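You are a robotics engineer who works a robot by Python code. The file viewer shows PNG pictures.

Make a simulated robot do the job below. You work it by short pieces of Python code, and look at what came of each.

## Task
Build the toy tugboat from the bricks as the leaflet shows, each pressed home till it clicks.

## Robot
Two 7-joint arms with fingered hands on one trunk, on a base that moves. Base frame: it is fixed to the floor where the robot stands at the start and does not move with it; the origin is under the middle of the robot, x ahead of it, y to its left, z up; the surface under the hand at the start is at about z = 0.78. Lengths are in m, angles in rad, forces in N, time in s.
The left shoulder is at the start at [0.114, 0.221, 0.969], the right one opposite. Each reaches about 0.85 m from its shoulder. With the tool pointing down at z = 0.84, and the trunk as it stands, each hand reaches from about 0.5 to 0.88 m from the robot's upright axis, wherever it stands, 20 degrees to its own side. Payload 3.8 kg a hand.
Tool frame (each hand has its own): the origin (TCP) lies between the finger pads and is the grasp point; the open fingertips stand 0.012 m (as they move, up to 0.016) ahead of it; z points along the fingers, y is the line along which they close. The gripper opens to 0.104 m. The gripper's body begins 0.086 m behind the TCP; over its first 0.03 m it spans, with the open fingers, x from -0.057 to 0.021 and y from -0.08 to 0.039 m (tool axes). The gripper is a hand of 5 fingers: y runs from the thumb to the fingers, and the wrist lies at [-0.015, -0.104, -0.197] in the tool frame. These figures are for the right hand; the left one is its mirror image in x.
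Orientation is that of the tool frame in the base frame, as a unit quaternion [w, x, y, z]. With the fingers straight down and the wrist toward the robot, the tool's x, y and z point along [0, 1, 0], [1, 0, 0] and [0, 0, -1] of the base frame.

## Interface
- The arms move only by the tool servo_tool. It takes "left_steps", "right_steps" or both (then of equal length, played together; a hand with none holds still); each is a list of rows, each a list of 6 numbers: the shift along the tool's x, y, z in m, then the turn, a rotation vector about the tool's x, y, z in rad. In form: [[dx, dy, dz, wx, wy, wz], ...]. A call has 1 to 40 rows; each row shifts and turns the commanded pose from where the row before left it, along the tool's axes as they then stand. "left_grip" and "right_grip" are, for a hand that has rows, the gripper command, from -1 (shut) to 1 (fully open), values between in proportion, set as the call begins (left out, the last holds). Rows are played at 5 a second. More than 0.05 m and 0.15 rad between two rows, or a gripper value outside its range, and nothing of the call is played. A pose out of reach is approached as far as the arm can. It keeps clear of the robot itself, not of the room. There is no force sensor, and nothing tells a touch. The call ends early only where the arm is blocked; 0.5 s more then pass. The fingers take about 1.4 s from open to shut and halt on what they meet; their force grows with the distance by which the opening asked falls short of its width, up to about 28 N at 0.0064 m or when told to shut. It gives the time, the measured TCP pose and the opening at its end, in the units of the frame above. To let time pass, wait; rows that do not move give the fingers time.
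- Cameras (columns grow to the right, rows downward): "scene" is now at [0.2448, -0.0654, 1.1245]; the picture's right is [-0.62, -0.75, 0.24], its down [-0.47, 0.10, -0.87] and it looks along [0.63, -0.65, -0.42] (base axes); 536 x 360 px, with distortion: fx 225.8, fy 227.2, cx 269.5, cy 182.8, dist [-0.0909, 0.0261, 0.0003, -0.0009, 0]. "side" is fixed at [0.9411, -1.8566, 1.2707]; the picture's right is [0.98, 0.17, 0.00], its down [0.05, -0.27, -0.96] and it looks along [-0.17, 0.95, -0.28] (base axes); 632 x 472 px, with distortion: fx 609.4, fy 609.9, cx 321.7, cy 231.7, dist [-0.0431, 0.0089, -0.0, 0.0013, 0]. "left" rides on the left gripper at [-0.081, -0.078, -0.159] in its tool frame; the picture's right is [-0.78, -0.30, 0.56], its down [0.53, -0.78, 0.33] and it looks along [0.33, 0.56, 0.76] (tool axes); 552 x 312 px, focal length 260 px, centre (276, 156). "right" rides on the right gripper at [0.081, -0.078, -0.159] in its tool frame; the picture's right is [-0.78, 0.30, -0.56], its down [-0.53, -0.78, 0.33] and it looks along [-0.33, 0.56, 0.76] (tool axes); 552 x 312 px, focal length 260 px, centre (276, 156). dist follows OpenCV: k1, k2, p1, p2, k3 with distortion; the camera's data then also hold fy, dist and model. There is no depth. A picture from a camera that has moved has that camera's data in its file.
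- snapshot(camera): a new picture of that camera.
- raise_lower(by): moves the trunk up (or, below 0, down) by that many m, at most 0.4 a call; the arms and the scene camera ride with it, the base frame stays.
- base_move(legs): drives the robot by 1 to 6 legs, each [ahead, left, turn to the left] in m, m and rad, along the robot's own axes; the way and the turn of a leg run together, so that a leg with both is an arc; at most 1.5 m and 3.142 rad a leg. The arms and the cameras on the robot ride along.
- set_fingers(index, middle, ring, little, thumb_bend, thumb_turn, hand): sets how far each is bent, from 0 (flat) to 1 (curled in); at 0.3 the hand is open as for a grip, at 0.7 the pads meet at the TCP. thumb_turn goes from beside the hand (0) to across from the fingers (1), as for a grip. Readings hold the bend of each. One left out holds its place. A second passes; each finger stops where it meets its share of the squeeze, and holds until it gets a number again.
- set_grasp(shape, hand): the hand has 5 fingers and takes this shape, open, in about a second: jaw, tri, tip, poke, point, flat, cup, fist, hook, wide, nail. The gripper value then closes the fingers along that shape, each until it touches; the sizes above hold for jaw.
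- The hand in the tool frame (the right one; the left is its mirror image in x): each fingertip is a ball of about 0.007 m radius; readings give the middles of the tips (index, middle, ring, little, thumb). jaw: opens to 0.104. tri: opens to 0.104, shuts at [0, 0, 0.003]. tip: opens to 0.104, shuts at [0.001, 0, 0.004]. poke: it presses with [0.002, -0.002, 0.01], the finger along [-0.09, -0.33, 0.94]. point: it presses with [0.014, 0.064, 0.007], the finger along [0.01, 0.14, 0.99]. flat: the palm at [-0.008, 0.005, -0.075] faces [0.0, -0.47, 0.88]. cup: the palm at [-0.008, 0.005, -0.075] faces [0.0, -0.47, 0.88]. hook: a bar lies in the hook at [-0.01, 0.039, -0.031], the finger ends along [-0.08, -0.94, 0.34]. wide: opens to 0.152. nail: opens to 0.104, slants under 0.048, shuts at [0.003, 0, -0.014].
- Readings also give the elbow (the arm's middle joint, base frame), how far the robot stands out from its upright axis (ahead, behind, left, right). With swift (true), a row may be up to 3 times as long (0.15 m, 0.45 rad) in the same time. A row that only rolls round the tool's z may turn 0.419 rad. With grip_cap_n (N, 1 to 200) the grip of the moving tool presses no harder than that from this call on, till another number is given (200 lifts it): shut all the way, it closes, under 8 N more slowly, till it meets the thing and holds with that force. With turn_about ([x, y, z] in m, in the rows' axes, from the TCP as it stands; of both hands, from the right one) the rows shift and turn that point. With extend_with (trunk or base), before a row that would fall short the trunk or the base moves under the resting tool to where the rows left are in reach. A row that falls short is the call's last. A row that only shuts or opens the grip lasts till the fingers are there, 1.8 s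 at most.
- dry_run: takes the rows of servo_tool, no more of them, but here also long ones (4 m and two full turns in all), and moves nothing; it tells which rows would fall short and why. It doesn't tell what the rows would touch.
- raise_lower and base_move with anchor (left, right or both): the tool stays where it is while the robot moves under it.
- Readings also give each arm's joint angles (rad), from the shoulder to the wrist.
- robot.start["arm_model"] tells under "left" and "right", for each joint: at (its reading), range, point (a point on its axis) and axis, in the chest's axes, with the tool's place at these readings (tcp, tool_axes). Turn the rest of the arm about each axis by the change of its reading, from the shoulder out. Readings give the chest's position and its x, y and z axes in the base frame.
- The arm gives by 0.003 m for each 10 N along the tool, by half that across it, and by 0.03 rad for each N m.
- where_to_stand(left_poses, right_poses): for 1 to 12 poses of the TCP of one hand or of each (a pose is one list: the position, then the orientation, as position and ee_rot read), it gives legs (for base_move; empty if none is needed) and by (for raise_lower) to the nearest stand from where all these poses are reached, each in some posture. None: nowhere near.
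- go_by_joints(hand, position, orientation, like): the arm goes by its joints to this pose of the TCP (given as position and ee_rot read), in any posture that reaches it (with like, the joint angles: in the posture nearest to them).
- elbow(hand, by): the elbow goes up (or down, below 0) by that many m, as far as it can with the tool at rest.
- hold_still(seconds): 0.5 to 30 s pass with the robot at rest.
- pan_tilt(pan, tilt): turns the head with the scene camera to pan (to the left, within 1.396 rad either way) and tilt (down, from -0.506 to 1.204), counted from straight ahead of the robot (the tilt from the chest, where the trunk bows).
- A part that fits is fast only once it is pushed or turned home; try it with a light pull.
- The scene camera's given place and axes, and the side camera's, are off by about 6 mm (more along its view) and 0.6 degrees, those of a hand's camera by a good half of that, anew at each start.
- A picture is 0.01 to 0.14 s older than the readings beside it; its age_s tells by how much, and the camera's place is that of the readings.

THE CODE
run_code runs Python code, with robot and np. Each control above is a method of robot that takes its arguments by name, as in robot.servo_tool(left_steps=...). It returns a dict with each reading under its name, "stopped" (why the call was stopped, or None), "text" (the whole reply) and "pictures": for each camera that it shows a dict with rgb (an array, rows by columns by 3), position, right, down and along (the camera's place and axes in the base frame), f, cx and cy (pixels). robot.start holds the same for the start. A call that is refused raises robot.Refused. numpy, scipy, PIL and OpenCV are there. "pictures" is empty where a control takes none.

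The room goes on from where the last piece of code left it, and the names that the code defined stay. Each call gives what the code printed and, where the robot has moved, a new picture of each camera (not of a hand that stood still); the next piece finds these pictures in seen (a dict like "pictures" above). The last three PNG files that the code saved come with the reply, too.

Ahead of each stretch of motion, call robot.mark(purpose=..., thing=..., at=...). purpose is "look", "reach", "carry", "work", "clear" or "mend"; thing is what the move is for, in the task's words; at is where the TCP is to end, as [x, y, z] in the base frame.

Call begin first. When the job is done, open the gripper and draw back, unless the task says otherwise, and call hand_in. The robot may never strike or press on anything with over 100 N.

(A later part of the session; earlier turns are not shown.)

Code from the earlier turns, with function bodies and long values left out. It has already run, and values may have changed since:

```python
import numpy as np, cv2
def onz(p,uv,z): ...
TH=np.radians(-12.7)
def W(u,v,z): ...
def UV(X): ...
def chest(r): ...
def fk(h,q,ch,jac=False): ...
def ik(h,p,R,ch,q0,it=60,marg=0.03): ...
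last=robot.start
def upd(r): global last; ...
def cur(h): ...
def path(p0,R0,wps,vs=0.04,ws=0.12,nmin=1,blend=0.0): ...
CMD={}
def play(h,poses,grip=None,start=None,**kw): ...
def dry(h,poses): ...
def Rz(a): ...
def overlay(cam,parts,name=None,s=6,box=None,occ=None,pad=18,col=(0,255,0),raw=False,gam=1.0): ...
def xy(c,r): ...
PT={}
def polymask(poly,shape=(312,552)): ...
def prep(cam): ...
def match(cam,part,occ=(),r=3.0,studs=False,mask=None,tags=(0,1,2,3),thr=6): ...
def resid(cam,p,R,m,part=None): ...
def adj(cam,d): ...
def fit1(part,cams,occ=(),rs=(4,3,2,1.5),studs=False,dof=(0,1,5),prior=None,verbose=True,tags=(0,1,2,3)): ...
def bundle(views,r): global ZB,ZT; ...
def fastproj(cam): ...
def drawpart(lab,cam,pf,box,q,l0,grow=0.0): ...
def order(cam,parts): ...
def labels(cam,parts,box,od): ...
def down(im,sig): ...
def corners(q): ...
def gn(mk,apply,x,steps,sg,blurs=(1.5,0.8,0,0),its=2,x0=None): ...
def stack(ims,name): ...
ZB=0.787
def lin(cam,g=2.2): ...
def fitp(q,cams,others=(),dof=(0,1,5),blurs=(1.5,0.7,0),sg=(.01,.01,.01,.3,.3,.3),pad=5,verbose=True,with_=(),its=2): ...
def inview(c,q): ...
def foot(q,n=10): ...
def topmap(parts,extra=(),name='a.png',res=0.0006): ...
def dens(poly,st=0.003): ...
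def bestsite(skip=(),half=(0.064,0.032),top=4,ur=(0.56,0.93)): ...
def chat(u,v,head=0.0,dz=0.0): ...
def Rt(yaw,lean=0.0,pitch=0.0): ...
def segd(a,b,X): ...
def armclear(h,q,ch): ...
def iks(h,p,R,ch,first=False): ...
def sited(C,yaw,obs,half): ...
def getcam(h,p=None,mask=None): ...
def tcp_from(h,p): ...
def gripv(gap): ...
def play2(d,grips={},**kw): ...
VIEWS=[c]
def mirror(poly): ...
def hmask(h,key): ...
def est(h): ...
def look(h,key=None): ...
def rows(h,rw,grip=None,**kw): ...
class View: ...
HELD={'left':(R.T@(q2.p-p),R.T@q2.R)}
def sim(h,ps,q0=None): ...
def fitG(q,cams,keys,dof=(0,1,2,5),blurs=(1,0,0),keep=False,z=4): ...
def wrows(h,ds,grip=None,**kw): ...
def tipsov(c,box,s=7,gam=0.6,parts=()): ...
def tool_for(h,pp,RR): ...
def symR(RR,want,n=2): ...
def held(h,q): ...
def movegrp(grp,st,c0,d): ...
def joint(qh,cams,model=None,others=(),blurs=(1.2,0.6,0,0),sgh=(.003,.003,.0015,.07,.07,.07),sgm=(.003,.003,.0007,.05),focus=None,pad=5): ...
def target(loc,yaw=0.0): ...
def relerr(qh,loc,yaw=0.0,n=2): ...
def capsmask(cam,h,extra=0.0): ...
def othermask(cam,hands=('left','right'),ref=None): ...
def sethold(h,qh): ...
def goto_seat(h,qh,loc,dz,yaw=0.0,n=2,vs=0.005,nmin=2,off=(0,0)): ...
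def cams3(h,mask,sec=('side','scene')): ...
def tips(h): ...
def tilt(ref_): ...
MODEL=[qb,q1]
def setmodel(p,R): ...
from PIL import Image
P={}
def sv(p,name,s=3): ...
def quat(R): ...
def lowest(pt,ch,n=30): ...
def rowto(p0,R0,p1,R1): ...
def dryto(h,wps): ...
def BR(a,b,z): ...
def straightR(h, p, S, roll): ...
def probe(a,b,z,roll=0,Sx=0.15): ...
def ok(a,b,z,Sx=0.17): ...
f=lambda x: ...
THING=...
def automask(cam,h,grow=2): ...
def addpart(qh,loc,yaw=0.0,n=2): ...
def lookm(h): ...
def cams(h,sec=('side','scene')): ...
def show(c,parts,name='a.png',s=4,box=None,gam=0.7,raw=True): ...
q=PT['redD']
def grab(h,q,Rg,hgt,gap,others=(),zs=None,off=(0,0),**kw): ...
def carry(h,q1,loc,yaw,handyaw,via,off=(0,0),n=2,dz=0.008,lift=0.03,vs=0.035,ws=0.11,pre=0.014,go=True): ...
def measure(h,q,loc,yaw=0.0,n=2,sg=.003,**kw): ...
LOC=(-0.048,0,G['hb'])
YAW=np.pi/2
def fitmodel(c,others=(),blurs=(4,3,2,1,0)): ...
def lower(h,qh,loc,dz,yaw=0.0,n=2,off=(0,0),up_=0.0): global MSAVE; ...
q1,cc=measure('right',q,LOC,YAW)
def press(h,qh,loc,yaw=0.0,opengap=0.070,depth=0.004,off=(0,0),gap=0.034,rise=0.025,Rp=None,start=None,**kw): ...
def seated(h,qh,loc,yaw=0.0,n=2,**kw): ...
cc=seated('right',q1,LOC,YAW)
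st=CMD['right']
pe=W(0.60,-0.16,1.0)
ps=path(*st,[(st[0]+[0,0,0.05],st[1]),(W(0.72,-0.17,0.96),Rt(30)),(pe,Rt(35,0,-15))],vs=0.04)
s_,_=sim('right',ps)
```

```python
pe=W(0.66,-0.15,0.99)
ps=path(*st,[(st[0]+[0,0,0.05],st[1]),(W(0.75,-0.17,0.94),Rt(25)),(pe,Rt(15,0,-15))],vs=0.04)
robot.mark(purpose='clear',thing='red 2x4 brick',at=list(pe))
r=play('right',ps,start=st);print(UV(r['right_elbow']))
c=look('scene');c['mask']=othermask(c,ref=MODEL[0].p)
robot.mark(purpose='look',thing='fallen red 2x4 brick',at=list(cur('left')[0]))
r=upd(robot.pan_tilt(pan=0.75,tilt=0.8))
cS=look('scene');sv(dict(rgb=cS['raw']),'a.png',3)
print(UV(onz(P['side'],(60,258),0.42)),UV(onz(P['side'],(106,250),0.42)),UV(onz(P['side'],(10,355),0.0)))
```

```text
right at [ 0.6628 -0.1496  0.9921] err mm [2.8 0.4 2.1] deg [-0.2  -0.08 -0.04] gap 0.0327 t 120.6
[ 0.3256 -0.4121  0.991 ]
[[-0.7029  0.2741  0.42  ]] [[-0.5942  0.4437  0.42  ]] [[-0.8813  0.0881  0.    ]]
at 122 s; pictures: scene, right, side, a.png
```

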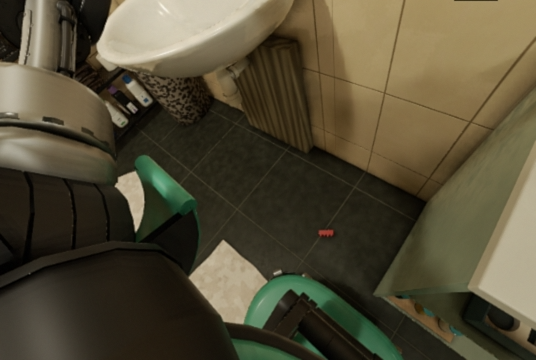

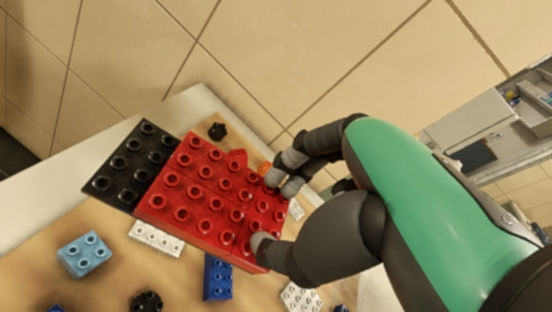

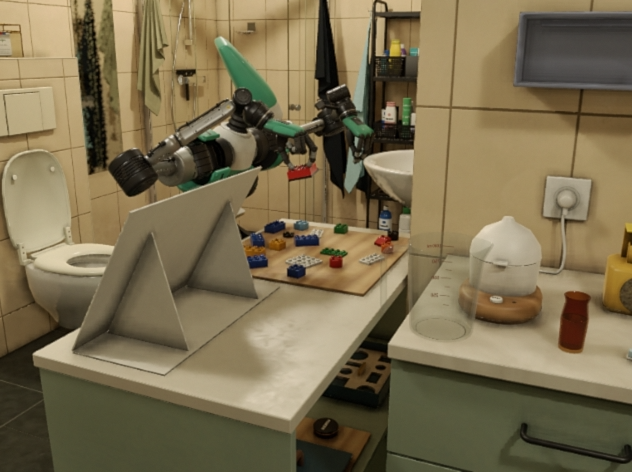

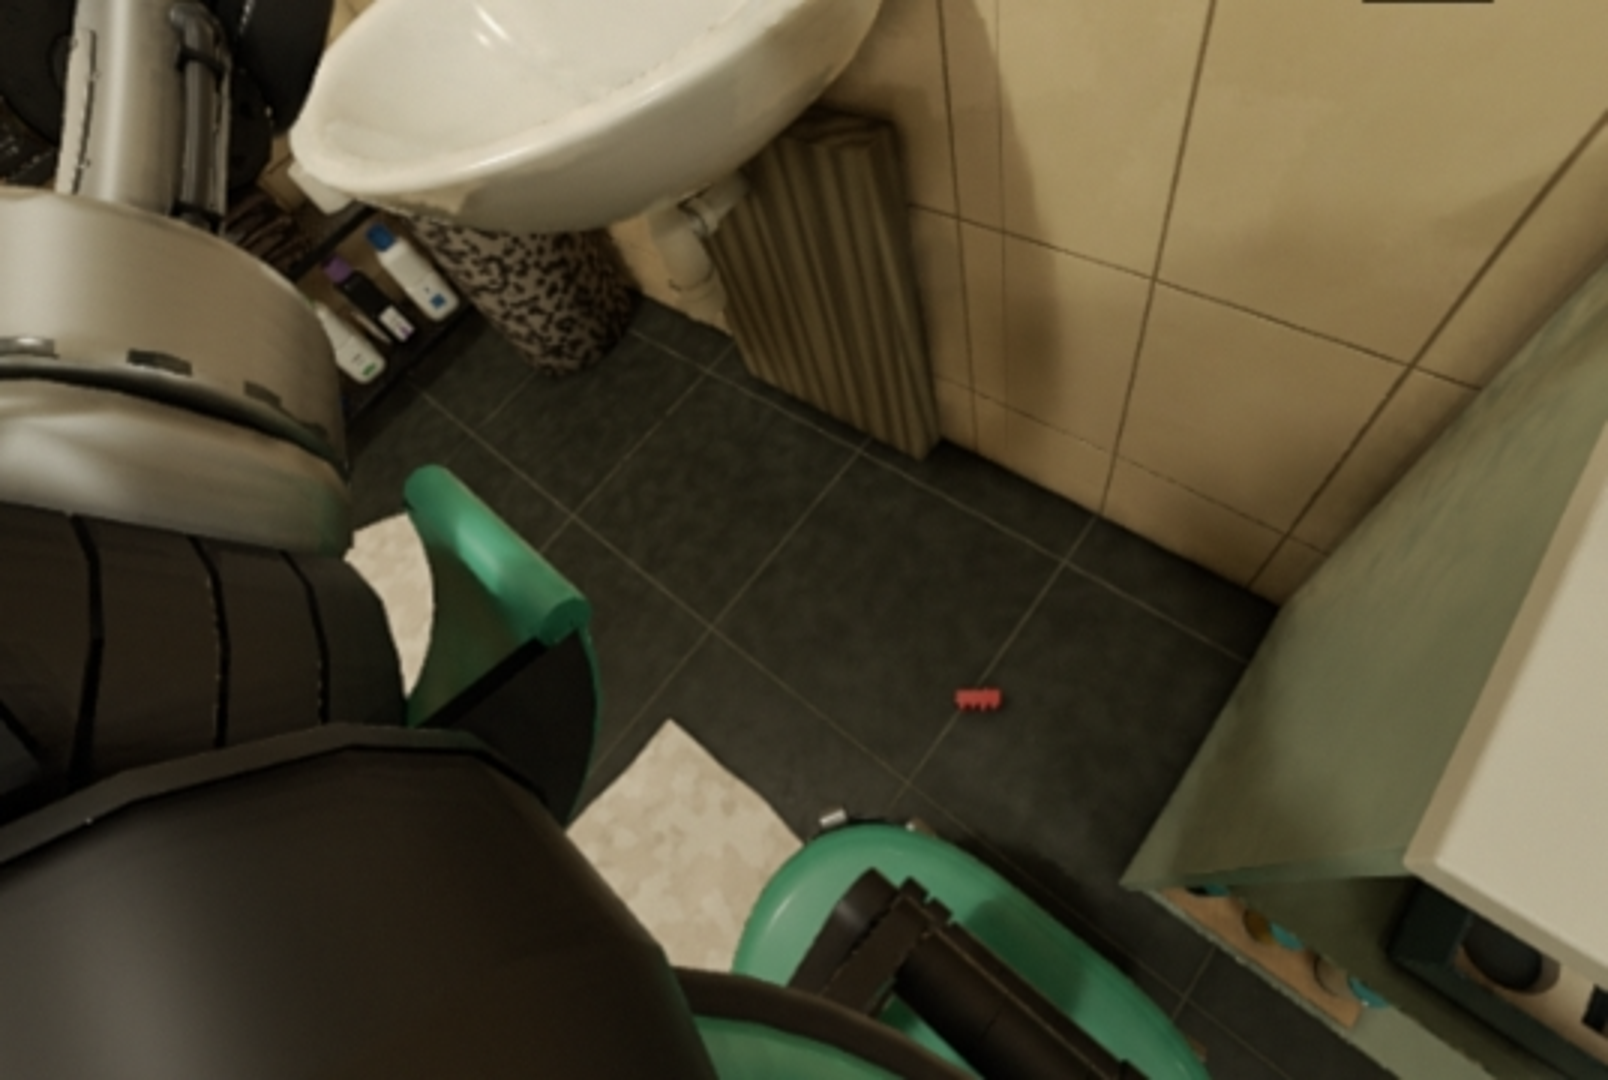

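```python
print(tips('right'),last['right_bend'])
cP=[v for v in VIEWS if v.get('h')=='right'][-1]
p0,R0=tcp_from('right',cP['nom']);S1=(MODEL[0].p.copy(),MODEL[0].R.copy())
p,R=est('right');setmodel(p+R@R0.T@(W(0.7858,-0.1434,0.7878)-p0),R@R0.T@MODEL[0].R)
c=lookm('right');fitp(MODEL[0],c,with_=MODEL[1:],dof=range(6),blurs=(2,1,0),sg=(.005,.005,.005,.1,.1,.1))
sethold('right',MODEL[0]);print(HELD['right'])
show(c,MODEL,s=3,box=(60,80,380,312))
```

```text
[[8.4, 23.6, 3.8], [-9.4, 24.3, 4.0], [0.1, -24.3, 2.8]] [0.57, 0.57, 0.96, 0.97, 0.58, 1.0]
base uv [ 0.6521 -0.1053  0.9532] yaw 103.90 | moved mm [ 0.42 -0.51 -1.84] deg [-1.47 -0.14 -1.1 ] | sd [0.02 0.01 0.02 0.02 0.02 0.01] cost [0.39]
(array([ 0.0457, -0.0067,  0.0367]), array([[ 0.9993,  0.01  ,  0.0351],
       [ 0.0091, -0.9997,  0.0243],
       [ 0.0354, -0.024 , -0.9991]]))
at 122 s; pictures: a.png
```

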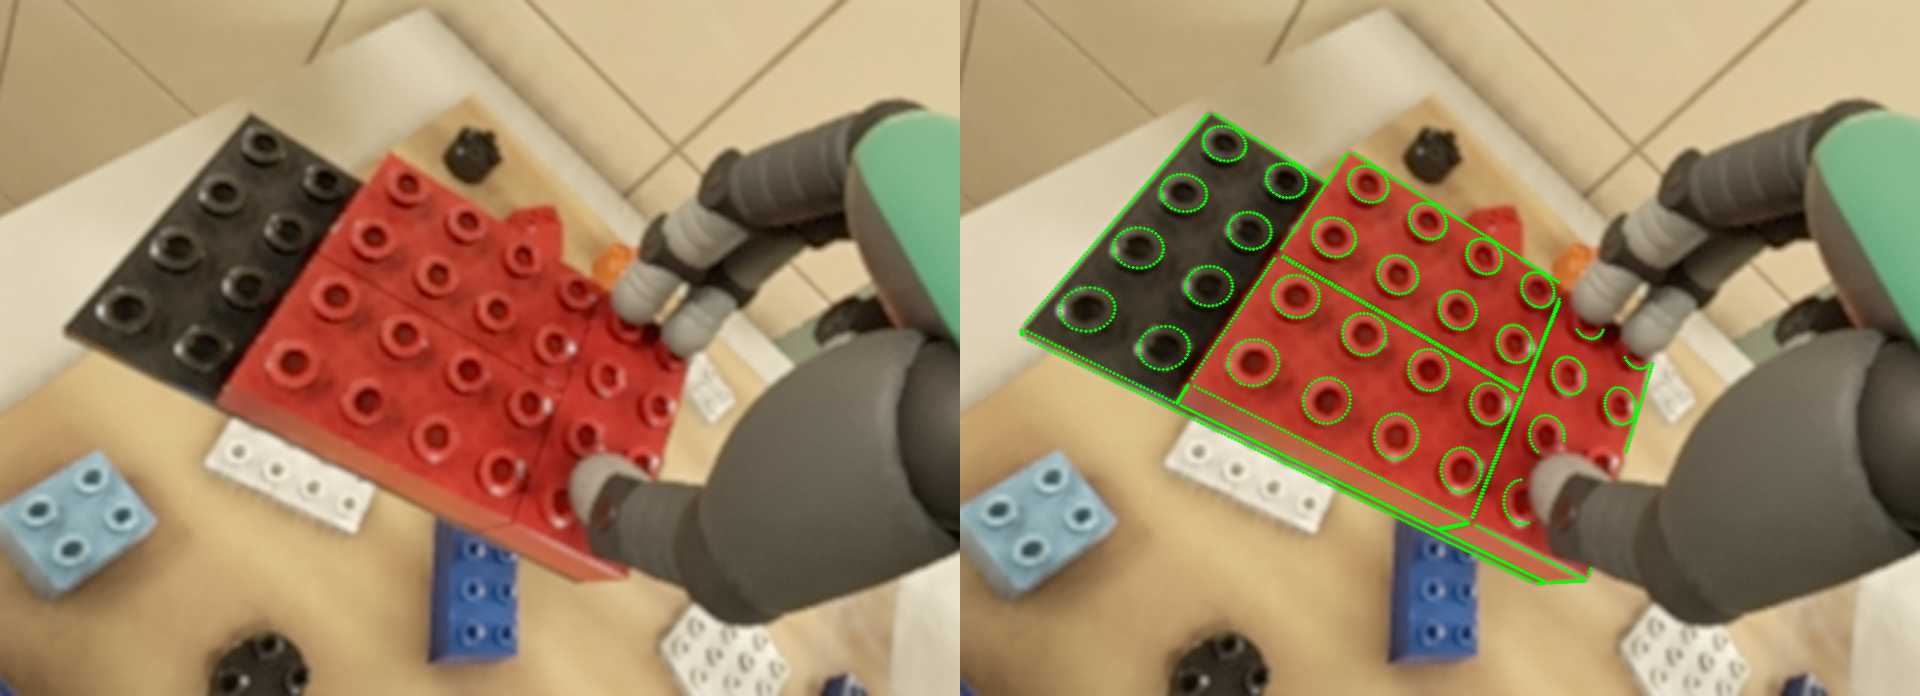

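```python
S1p,S1R=W(0.804,-0.135,ZB),Rz(TH+np.radians(112))
ph,Rh=tool_for('right',S1p+[0,0,0.006],S1R);st=est('right')
ps=path(*st,[(ph+[0,0,0.075]+W(-0.025,0,0),Rh),(ph+[0,0,0.03],Rh),(ph,Rh)],vs=0.022,ws=0.08);print(len(ps))
robot.mark(purpose='mend',thing='tugboat hull',at=list(ph-[0,0,0.006]))
r=play('right',ps,start=st);print(tips('right'))
p,R=est('right');setmodel(p+R@HELD['right'][0],R@HELD['right'][1])
c=lookm('right');fitp(MODEL[0],c,with_=MODEL[1:],dof=range(6),blurs=(2,1,0),sg=(.005,.005,.005,.1,.1,.1))
print(UV(MODEL[0].R[:,2]))
show(c,MODEL,s=3,box=(0,0,552,312),raw=False)
```

```text
13
right at [ 0.8267 -0.1764  0.8275] err mm [-0.7 -0.2 -0.7] deg [ 0.06 -0.23 -0.2 ] gap 0.0327 t 125.2
[[8.4, 23.6, 3.8], [-9.4, 24.3, 4.0], [-0.9, -24.6, 3.1]]
base uv [ 0.8033 -0.1369  0.7907] yaw 113.02 | moved mm [-0.92 -1.53 -1.  ] deg [-1.01 -0.35  1.22] | sd [0.02 0.01 0.03 0.03 0.03 0.01] cost [0.28]
[-0.0077  0.0159  0.9998]
at 125 s; pictures: scene, right, side, a.png
```

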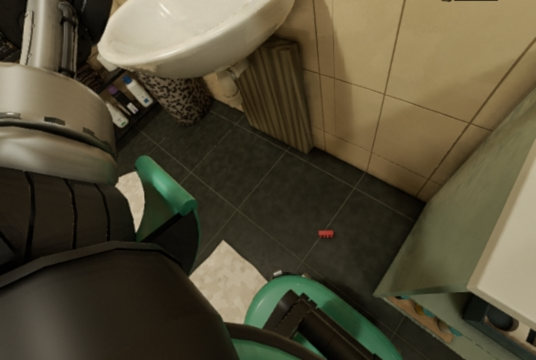

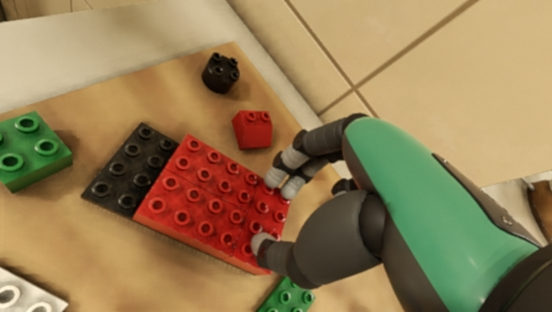

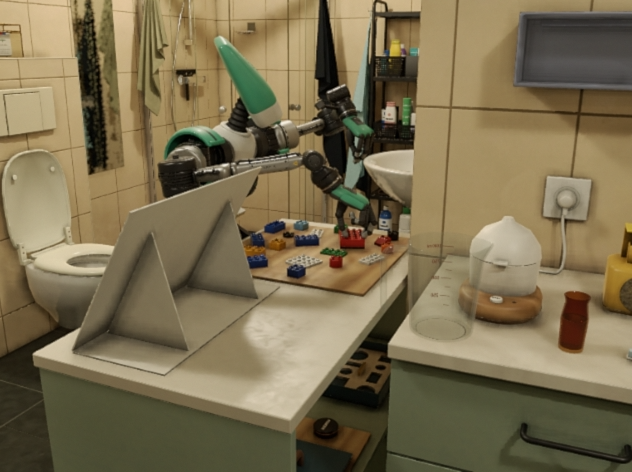

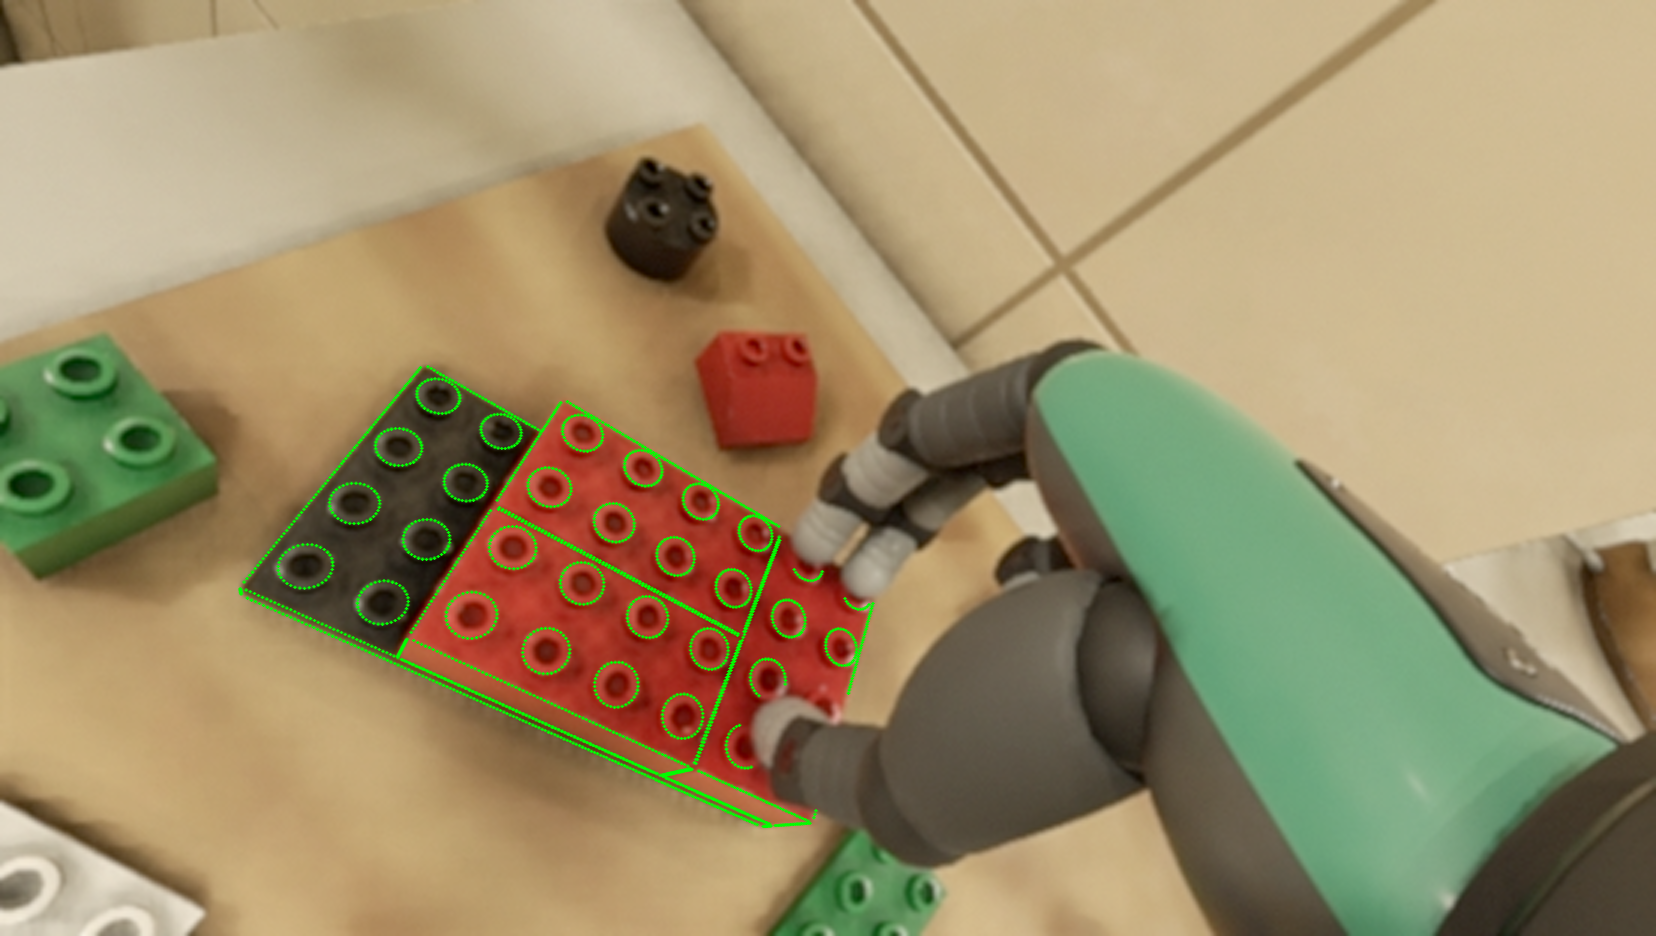

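```python
wrows('right',[(0,0,-0.003),(0,0,-0.0015)])
robot.mark(purpose='clear',thing='tugboat hull',at=list(cur('right')[0]+[0,0,0.03]))
wrows('right',[(0,0,0),(0,0,0.001),(0,0,0.004),(0,0,0.012),(0,0,0.015)],gripv(0.06));print(tips('right'))
c=lookm('right');fitmodel(c,blurs=(2,1,0))
show(c,MODEL,s=3,box=(0,0,552,312),raw=False)
```

```text
right at [ 0.8279 -0.1759  0.8247] gap 0.0332 t 125.8
right at [ 0.8283 -0.1762  0.8554] gap 0.0601 t 127.9
[[8.8, 37.3, 4.2], [-8.9, 36.9, 3.5], [0.0, -39.0, 3.4]]
base uv [ 0.8042 -0.1379  0.787 ] yaw 109.25 | moved mm [ 0.89 -0.96  0.  ] deg [ 0.    0.   -3.76] | sd [0.02 0.02 0.04] cost [0.5]
at 128 s; pictures: scene, right, side, a.png
```

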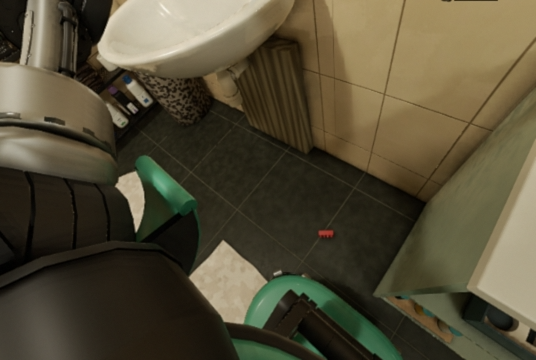

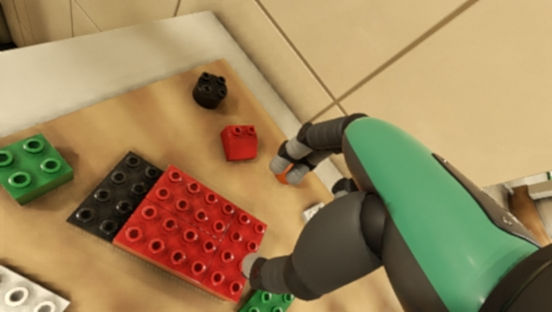

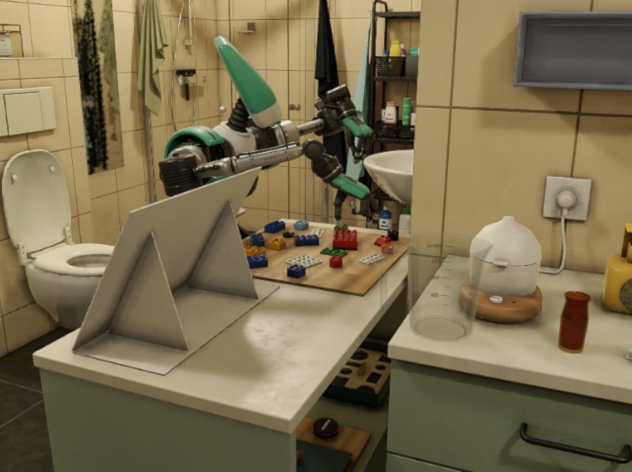

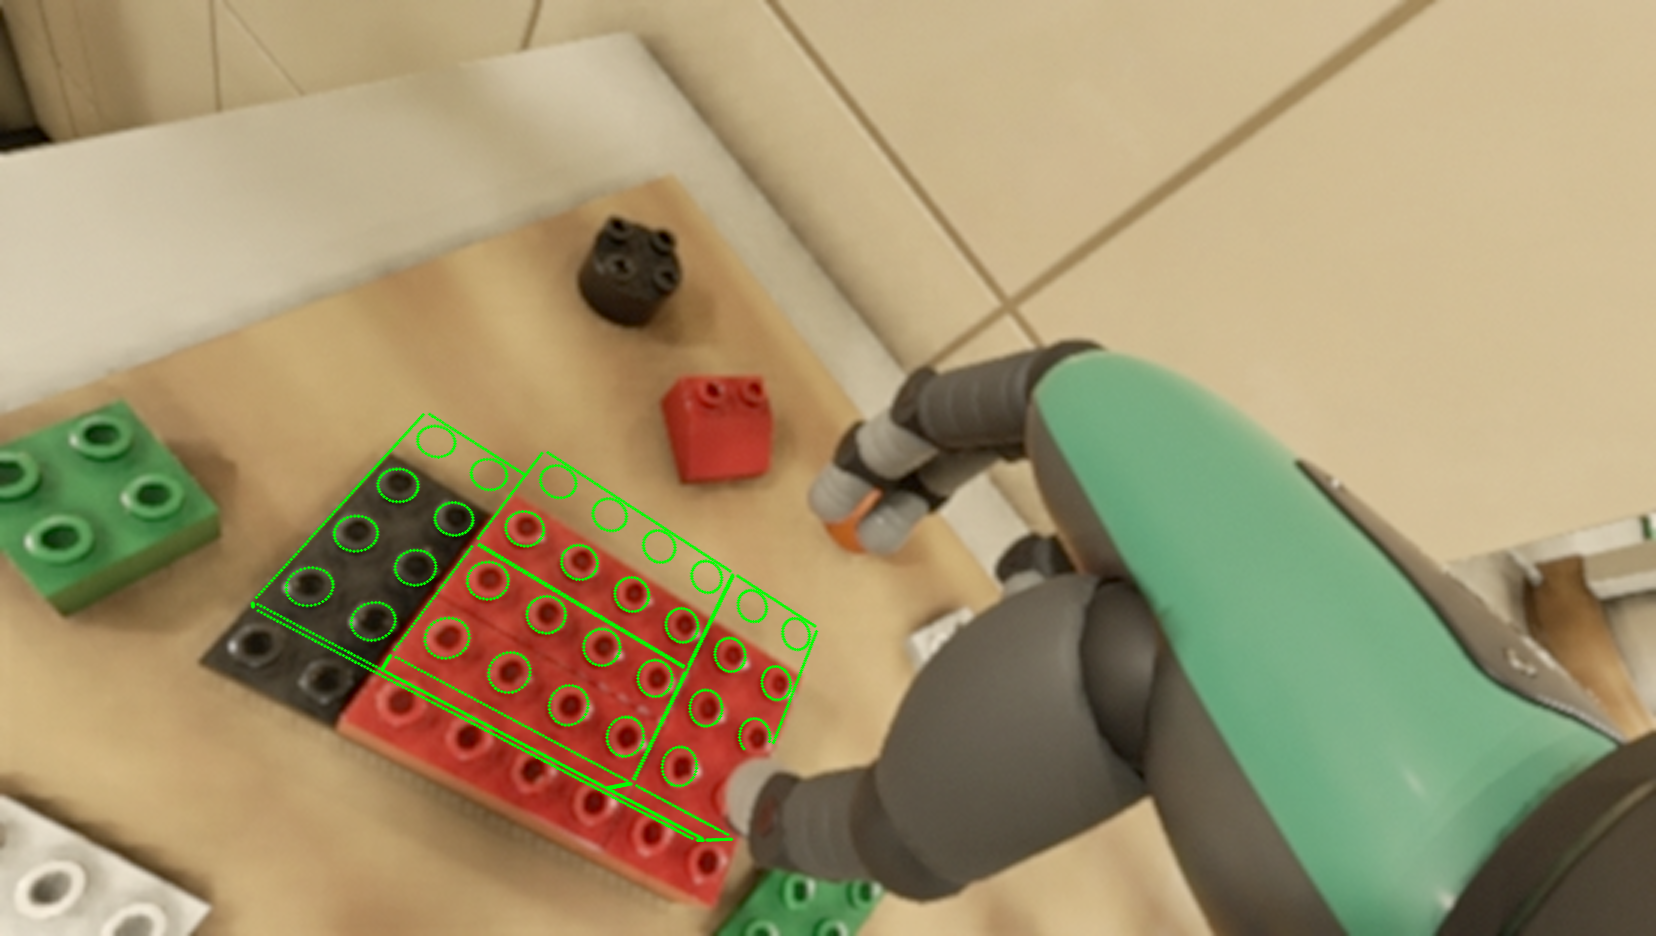

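```python
b=MODEL[0];setmodel(b.p+b.R@[0,0.016,0],b.R)
fitmodel(c,blurs=(2,1,0))
keep=(b.p.copy(),b.R.copy())
fitp(MODEL[0],c,with_=MODEL[1:],dof=range(6),blurs=(1,0),sg=(.005,.005,.005,.1,.1,.1));setmodel(*keep)
for n in('slope','green2','bround'):
    fitp(PT[n].copy(),c,MODEL,blurs=(1,0))
show(c,MODEL+[PT[n] for n in('slope','green2','bround','gplate','whiteA')],s=3,box=(0,0,552,312),raw=False)
cs=look('side');Image.fromarray(cv2.resize(cs['raw'][190:290,290:410],None,fx=10,fy=10,interpolation=cv2.INTER_CUBIC)).save('b.png')
```

```text
base uv [ 0.7893 -0.1432  0.787 ] yaw 109.05 | moved mm [ 0.22 -0.03  0.  ] deg [ 0.   0.  -0.2] | sd [0.01 0.01 0.02] cost [0.39]
base uv [ 0.7889 -0.1433  0.7892] yaw 109.02 | moved mm [-0.42 -0.12  2.22] deg [-0.06 -0.37 -0.03] | sd [0.02 0.01 0.03 0.03 0.04 0.01] cost [0.3]
slope uv [ 0.8865 -0.1196  0.787 ] yaw -117.36 | moved mm [ 0.02 -2.46  0.  ] deg [ 0.    0.   -0.13] | sd [0.05 0.05 0.2 ] cost [0.2]
green2 uv [ 0.7427 -0.0521  0.787 ] yaw -0.60 | moved mm [-0.72 -0.51  0.  ] deg [ 0.    0.   -0.53] | sd [0.02 0.02 0.08] cost [0.46]
bround uv [ 0.8978 -0.0584  0.787 ] yaw 51.18 | moved mm [ 0.92 -2.01  0.  ] deg [0.   0.   0.78] | sd [0.03 0.03 0.22] cost [0.09]
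at 128 s; pictures: a.png, b.png
```

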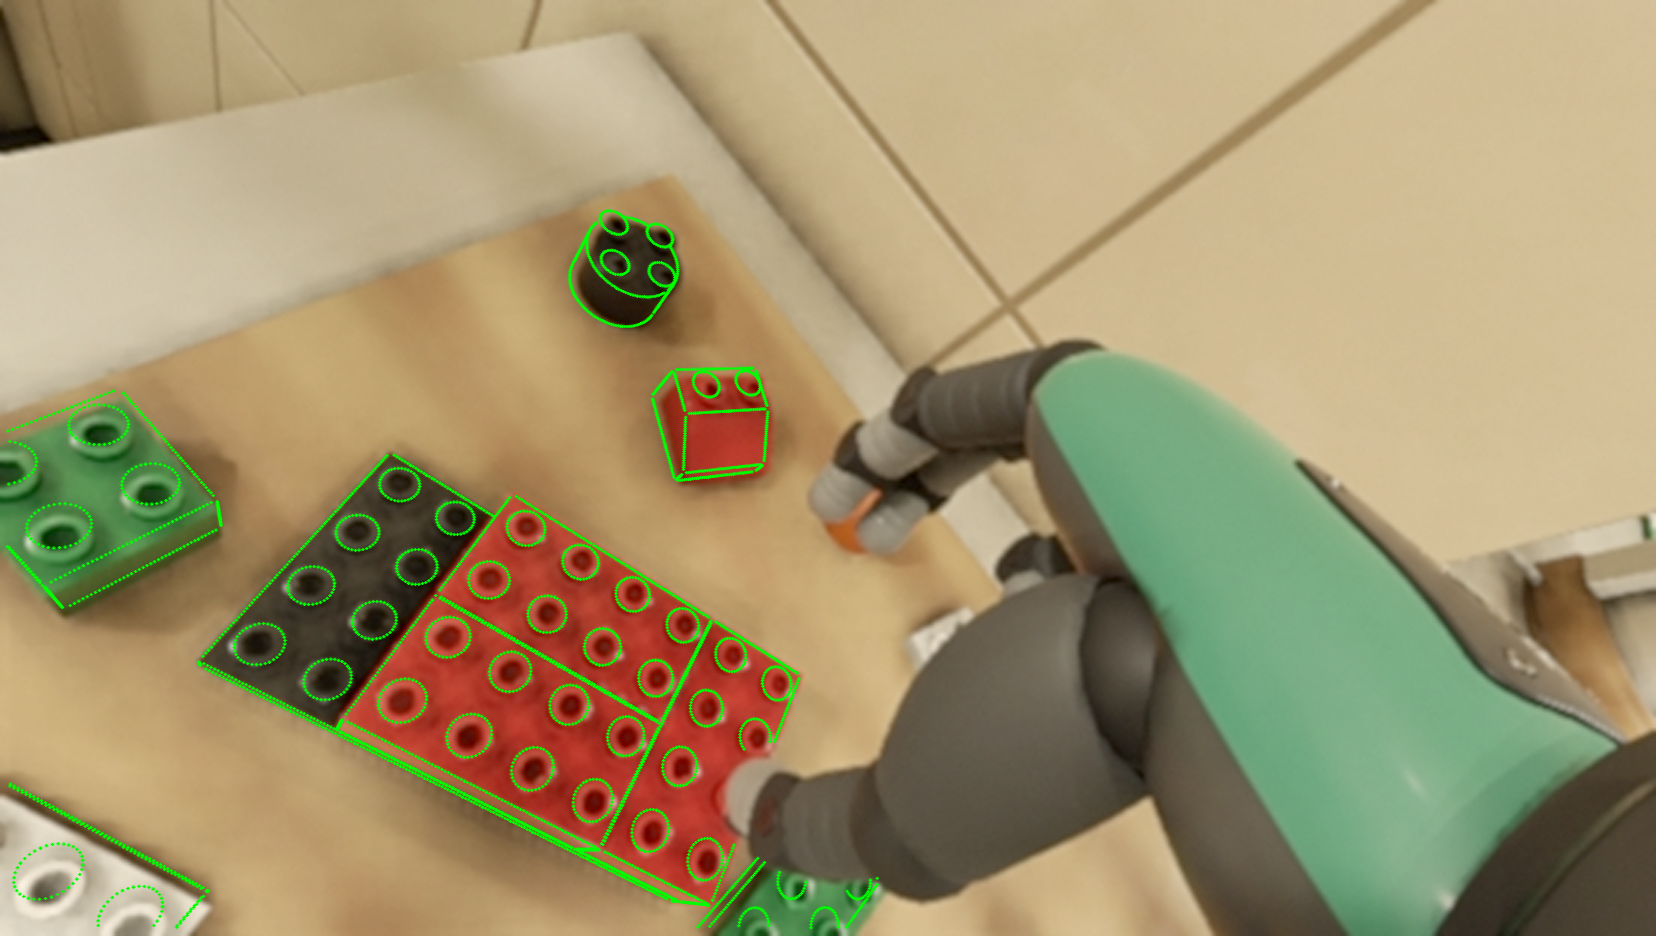

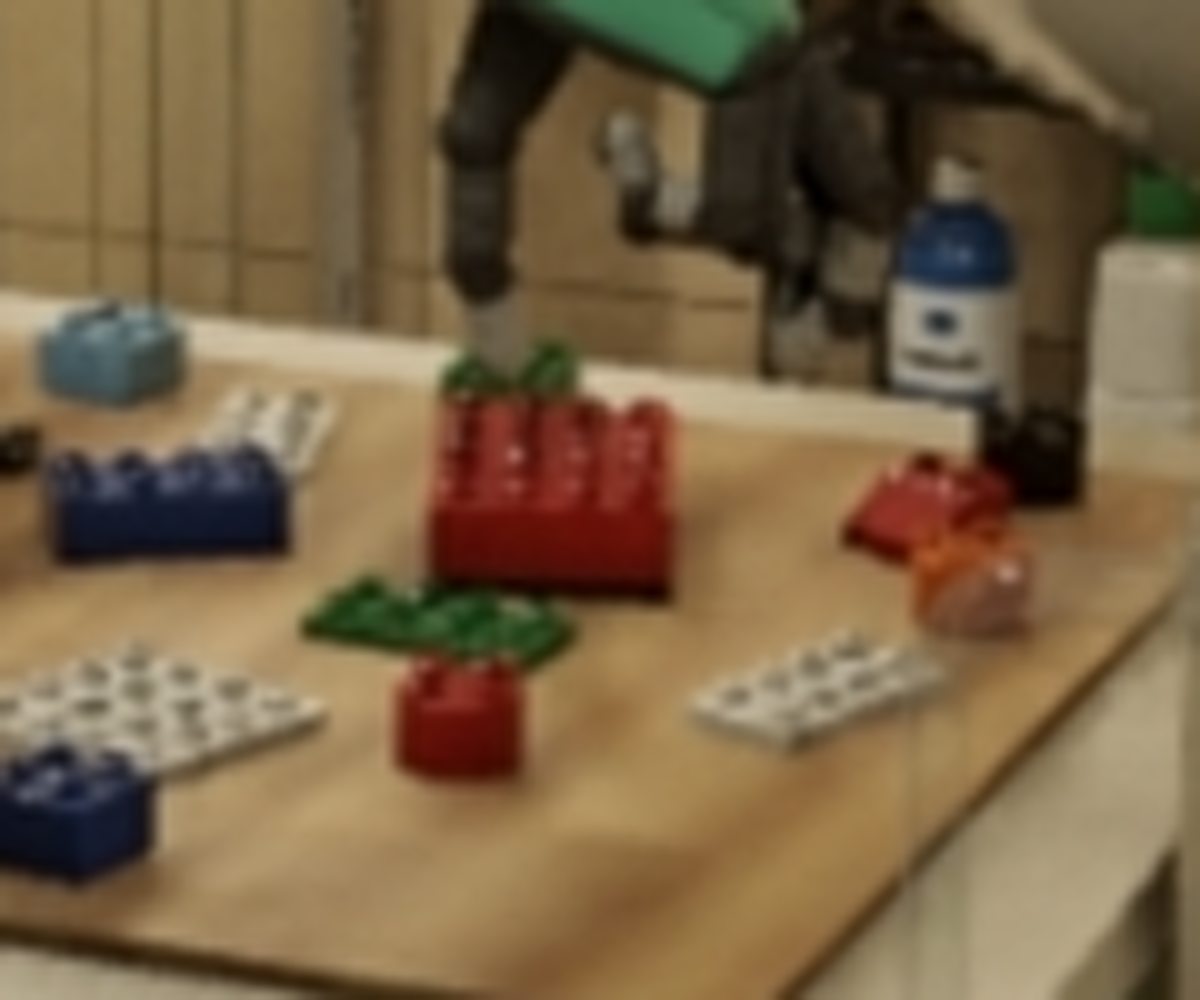

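```python
cS=look('scene')
def fl(px,z=0.0,c=None): return UV(onz(cS if c is None else c,(px[0]/3-0.33,px[1]/3-0.33),z)).ravel()
bu=UV(np.r_[last['robot x, y, heading'][:2],0]);print('base',bu,np.degrees(last['robot x, y, heading'][2]-TH))
for nm,px in dict(brick=(978,697),mat=(670,720),mat2=(805,842),mat3=(568,832),tabfront=(1120,882),slat=(922,462)).items(): print(nm,fl(px).round(3))
for z in (0.1,0.2,0.3):
    print('base outline at z',z,[tuple((fl(px,z)-bu)[:2].round(3)) for px in [(735,970),(760,900),(805,845),(870,822),(930,835),(1020,890),(1130,975),(1205,1070)]])
for z in (0.8,0.86):
    print('sink rim z',z,[tuple(fl(px,z)[:2].round(3)) for px in [(345,15),(295,140),(330,185),(420,200),(560,150),(700,90),(860,10)]])
bx,by_,bh=last['robot x, y, heading']
def clr(a,b,z):
    p=BR(a,b,z);R=straightR('left',p,BR(0.139,0.221,0.904),0)
    t=dryto('left',[(BR(0.45,0.35,0.6),Rt(0)),(p,R)])['text'].split('\n')[0]
    return 'Y' if ('every row' in t or 'trunk moved' in t) else '.'
for a in (0.32,0.29,0.26,0.23,0.20,0.17,0.14,0.11):
    print(a,' '.join(clr(a,b,0.078) for b in (0.36,0.33,0.30,0.27,0.24,0.21,0.18)))
```

```text
base [0.1933 0.099  0.    ] -0.24884616995660652
brick [0.627 0.344 0.   ]
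mat [0.284 0.741 0.   ]
mat2 [0.288 0.424 0.   ]
mat3 [0.033 0.753 0.   ]
tabfront [0.527 0.041 0.   ]
slat [0.939 0.679 0.   ]
base outline at z 0.1 [(np.float64(-0.078), np.float64(0.27)), (np.float64(0.008), np.float64(0.301)), (np.float64(0.103), np.float64(0.298)), (np.float64(0.184), np.float64(0.245)), (np.float64(0.221), np.float64(0.171)), (np.float64(0.239), np.float64(0.043)), (np.float64(0.241), np.float64(-0.109)), (np.float64(0.21), np.float64(-0.219))]
base outline at z 0.2 [(np.float64(-0.048), np.float64(0.248)), (np.float64(0.029), np.float64(0.276)), (np.float64(0.114), np.float64(0.273)), (np.float64(0.187), np.float64(0.226)), (np.float64(0.22), np.float64(0.16)), (np.float64(0.236), np.float64(0.044)), (np.float64(0.238), np.float64(-0.092)), (np.float64(0.211), np.float64(-0.19))]
base outline at z 0.3 [(np.float64(-0.018), np.float64(0.226)), (np.float64(0.05), np.float64(0.251)), (np.float64(0.125), np.float64(0.248)), (np.float64(0.19), np.float64(0.207)), (np.float64(0.22), np.float64(0.148)), (np.float64(0.233), np.float64(0.046)), (np.float64(0.235), np.float64(-0.075)), (np.float64(0.211), np.float64(-0.162))]
sink rim z 0.8 [(np.float64(0.769), np.float64(1.502)), (np.float64(0.547), np.float64(1.2)), (np.float64(0.518), np.float64(1.021)), (np.float64(0.548), np.float64(0.853)), (np.float64(0.651), np.float64(0.75)), (np.float64(0.758), np.float64(0.673)), (np.float64(0.897), np.float64(0.606))]
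sink rim z 0.86 [(np.float64(0.69), np.float64(1.208)), (np.float64(0.516), np.float64(0.972)), (np.float64(0.494), np.float64(0.832)), (np.float64(0.517), np.float64(0.701)), (np.float64(0.597), np.float64(0.62)), (np.float64(0.681), np.float64(0.56)), (np.float64(0.79), np.float64(0.508))]
0.32 . . . Y Y Y Y
0.29 . Y Y Y Y Y .
0.26 Y Y Y Y Y . .
0.23 Y Y Y Y . . .
0.2 Y Y Y . . . .
0.17 Y Y . . . . .
0.14 Y Y . . . . .
0.11 Y . . . . . .
at 128 s; pictures: scene, side
```

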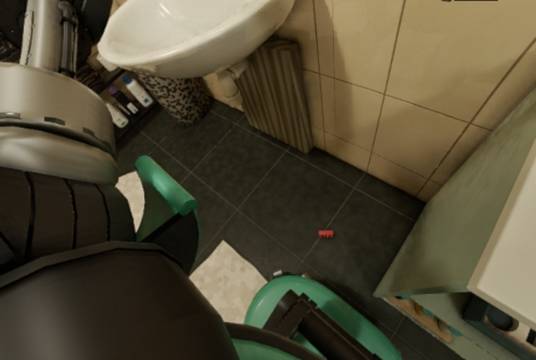

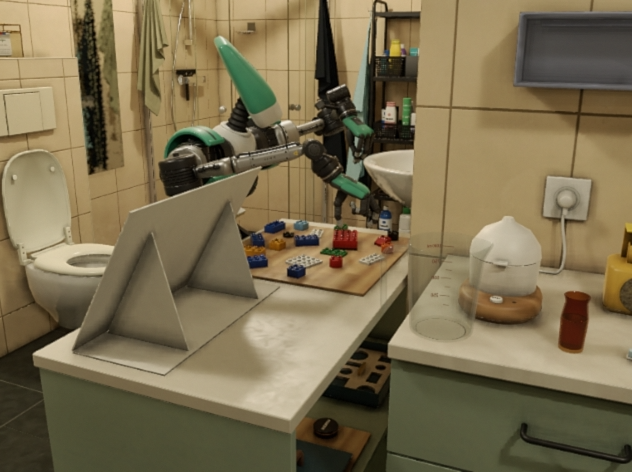

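```python
a_,b_=fl((957,696),0.032),fl((1000,694),0.032);print(a_,b_,np.linalg.norm(a_-b_),np.degrees(np.arctan2(*(b_-a_)[[1,0]])))
qB=PT['redB'].copy();lx=(b_-a_)/np.linalg.norm(b_-a_);lx=W(*lx);sz=np.cross(lx,[0,0,1.]);
if UV(sz)[0]>0: sz=-sz;lx=-lx
qB.R=np.c_[lx,np.cross(sz,lx),sz];qB.p=W(*((a_+b_)/2)[:2],0.0158)-sz*0.0096
cS['mask']=None
fitp(qB,cS,blurs=(1.5,0.7,0));print(UV(qB.p),UV(qB.R[:,2]),np.degrees(np.arctan2(*UV(-qB.R[:,2])[[1,0]])))
overlay(dict(cS,rgb=cS['raw']),[qB],'a.png',12,raw=True,gam=0.7)
def hang(yaw,tiltdeg=27.8,side=4.0):
    return Rt(yaw,side,tiltdeg)
w_=np.array([-0.015,0.104,0.197]);print(UV(hang(0)@w_),UV(Rt(0,-4,27.8)@w_))
st=est('left')
pe=BR(0.27,0.33,0.27)
wps=[(W(0.66,0.27,0.80),Rt(-5,0,0)),(W(0.58,0.36,0.52),Rt(35,0,8)),(pe,Rt(75,0,20))]
ps=path(*st,wps,vs=0.042,ws=0.13);s_,qq_=sim('left',ps);print(len(ps));print(np.round(s_[::2,[0,3,4,5]],3),qq_.round(2));dry('left',ps)
```

```text
[0.603  0.3648 0.032 ] [0.6434 0.3142 0.032 ] 0.06479303809047976 -51.40530125450131
redB uv [0.6255 0.3443 0.0158] yaw -53.23 | moved mm [-5.18 -1.19  0.  ] deg [ 0.    0.   -1.83] | sd [0.12 0.13 0.26] cost [0.12]
[0.6255 0.3443 0.0158] [-0.8011 -0.5985  0.    ] 36.7660608681663
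[ 0.0001  0.0006 -0.2233] [ 0.0001 -0.0305 -0.2212]
20
[[0.    0.465 0.561 1.027]
 [0.    0.438 0.581 1.003]
 [0.006 0.419 0.591 0.981]
 [0.012 0.411 0.594 0.961]
 [0.001 0.398 0.598 0.942]
 [0.    0.404 0.593 0.921]
 [0.    0.412 0.584 0.897]
 [0.    0.416 0.572 0.87 ]
 [0.    0.417 0.555 0.836]
 [0.    0.412 0.534 0.801]] [ 0.96  0.88 -2.02  1.44  0.32 -0.77  2.87]
left hand would fall short: row 6, 7 (row 6: joint 4 at its end (1 is at the shoulder); short by 0.041 m and 0.087 rad; another posture of the arm reaches the last pose; with extend_with the robot looks for a place from which the rows are in reach)
left fingertips at the last pose, as now bent (base frame): [[0.554, 0.309, 0.267], [0.537, 0.315, 0.272], [0.534, 0.342, 0.332], [0.524, 0.349, 0.338], [0.551, 0.321, 0.269]]
at 128 s; pictures: scene, side, a.png
```

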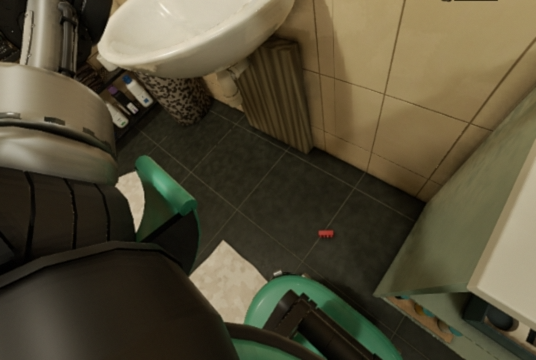

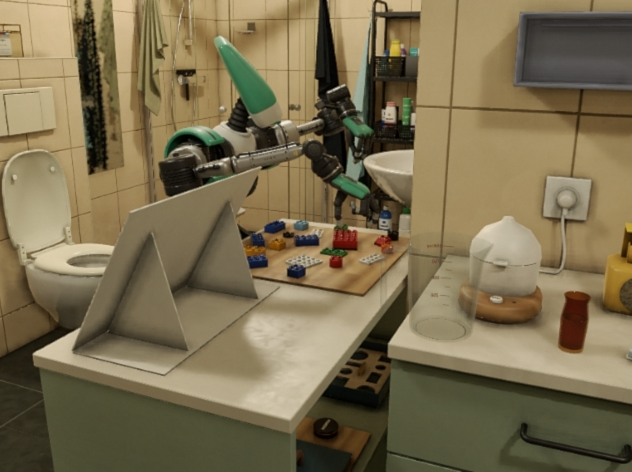

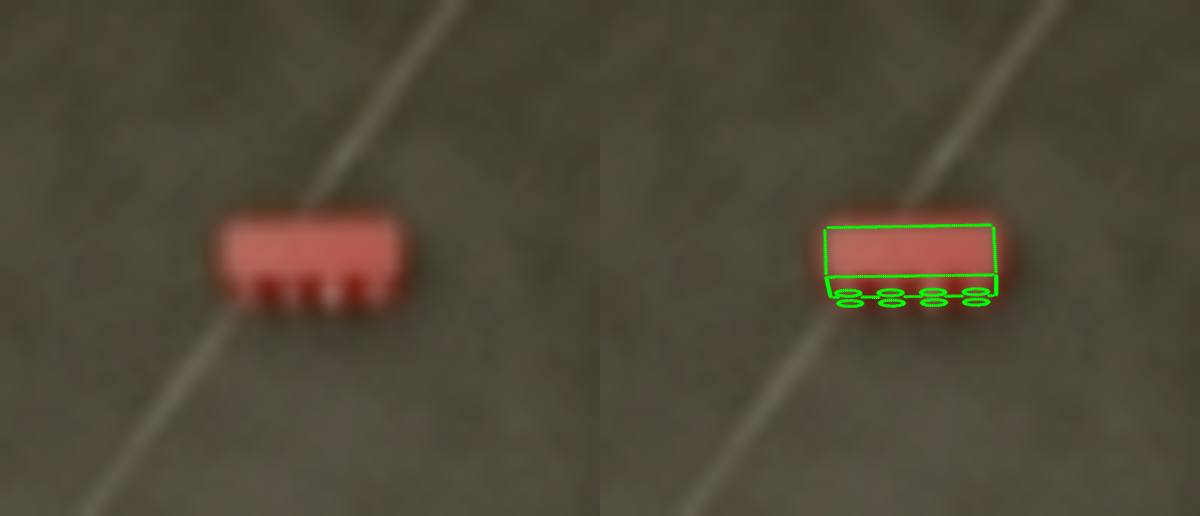

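```python
ch=chest(last);q0=np.array(last['left_joint angles'])
pe=BR(0.28,0.33,0.24);Re=Rt(72,2,18)
sink=np.array([W(u,v,z) for (u,v) in [(0.5,0.97),(0.49,0.83),(0.51,0.70),(0.55,0.65),(0.597,0.62),(0.68,0.56),(0.79,0.51),(0.9,0.5)] for z in (0.86,0.8)])
for seed in ([0.6,0.35,-1.3,0.9,1.2,-0.3,1.5],[0.4,0.3,-0.8,0.9,1.2,-0.3,1.5],[0.8,0.5,-1.7,0.9,1.4,-0.3,1.5],[0.6,0.35,-1.3,0.9,0.3,-0.3,2.2]):
    q1_,e=ik('left',pe,Re,ch,seed,marg=0.2);print(q1_.round(2),round(e,4))
    T=[fk('left',q0+(q1_-q0)*t,ch) for t in np.linspace(0,1,9)]
    p0=T[0][0];d=(pe-p0)/np.linalg.norm(pe-p0)
    print(' dev',max(np.linalg.norm(np.cross(t[0]-p0,d)) for t in T).round(3),'sink',min(segd(t[2][3],t[2][5],sink) for t in T).round(3))
    print(' tcp',[UV(t[0]).round(2).tolist() for t in T[::2]]);print(' elb',[UV(t[2][3]).round(2).tolist() for t in T[::2]])
wps=[(W(0.72,0.27,0.76),Rt(-10,0,0)),(W(0.64,0.36,0.48),Rt(30,0,6)),(pe,Re)]
ps=path(*st,wps,vs=0.042,ws=0.13);s_,qq_=sim('left',ps);print(len(ps));print(np.round(s_[::3,[0,3,4,5]],3),qq_.round(2));dry('left',ps)
```

```text
[ 0.37  0.75 -1.1   1.25  0.17 -0.84  2.3 ] 0.0001
 dev 0.215 sink 0.135
 tcp [[0.69, 0.22, 0.95], [0.79, 0.23, 0.81], [0.81, 0.28, 0.61], [0.71, 0.35, 0.39], [0.47, 0.43, 0.24]]
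 elb [[0.47, 0.55, 1.03], [0.5, 0.54, 0.95], [0.48, 0.53, 0.86], [0.42, 0.52, 0.78], [0.32, 0.5, 0.74]]
[ 0.18  0.64 -0.74  1.25  0.06 -0.86  2.07] 0.0
 dev 0.229 sink 0.137
 tcp [[0.69, 0.22, 0.95], [0.8, 0.22, 0.83], [0.83, 0.26, 0.64], [0.73, 0.34, 0.41], [0.47, 0.43, 0.24]]
 elb [[0.47, 0.55, 1.03], [0.5, 0.54, 0.94], [0.48, 0.52, 0.84], [0.4, 0.5, 0.76], [0.28, 0.48, 0.73]]
[ 0.67  0.8  -1.59  1.25  0.29 -0.8   2.56] 0.0001
 dev 0.203 sink 0.135
 tcp [[0.69, 0.22, 0.95], [0.79, 0.24, 0.8], [0.79, 0.29, 0.59], [0.68, 0.36, 0.38], [0.47, 0.43, 0.24]]
 elb [[0.47, 0.55, 1.03], [0.5, 0.54, 0.96], [0.49, 0.53, 0.88], [0.44, 0.52, 0.81], [0.37, 0.51, 0.76]]
[ 0.41  0.76 -1.16  1.25  0.18 -0.84  2.33] 0.0
 dev 0.213 sink 0.135
 tcp [[0.69, 0.22, 0.95], [0.79, 0.23, 0.81], [0.81, 0.28, 0.61], [0.7, 0.35, 0.39], [0.47, 0.43, 0.24]]
 elb [[0.47, 0.55, 1.03], [0.5, 0.54, 0.95], [0.48, 0.53, 0.86], [0.42, 0.52, 0.79], [0.33, 0.5, 0.74]]
21
[[0.    0.469 0.559 1.027]
 [0.    0.451 0.575 0.988]
 [0.    0.439 0.581 0.955]
 [0.    0.435 0.579 0.92 ]
 [0.    0.438 0.566 0.88 ]
 [0.    0.433 0.548 0.836]
 [0.    0.415 0.52  0.786]] [ 0.86  0.78 -1.89  1.25  0.35 -0.76  2.72]
every row is in reach
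left fingertips at the last pose, as now bent (base frame): [[0.564, 0.306, 0.237], [0.547, 0.313, 0.242], [0.546, 0.338, 0.304], [0.537, 0.344, 0.31], [0.561, 0.318, 0.24]]
at 128 s; pictures: scene, side
```

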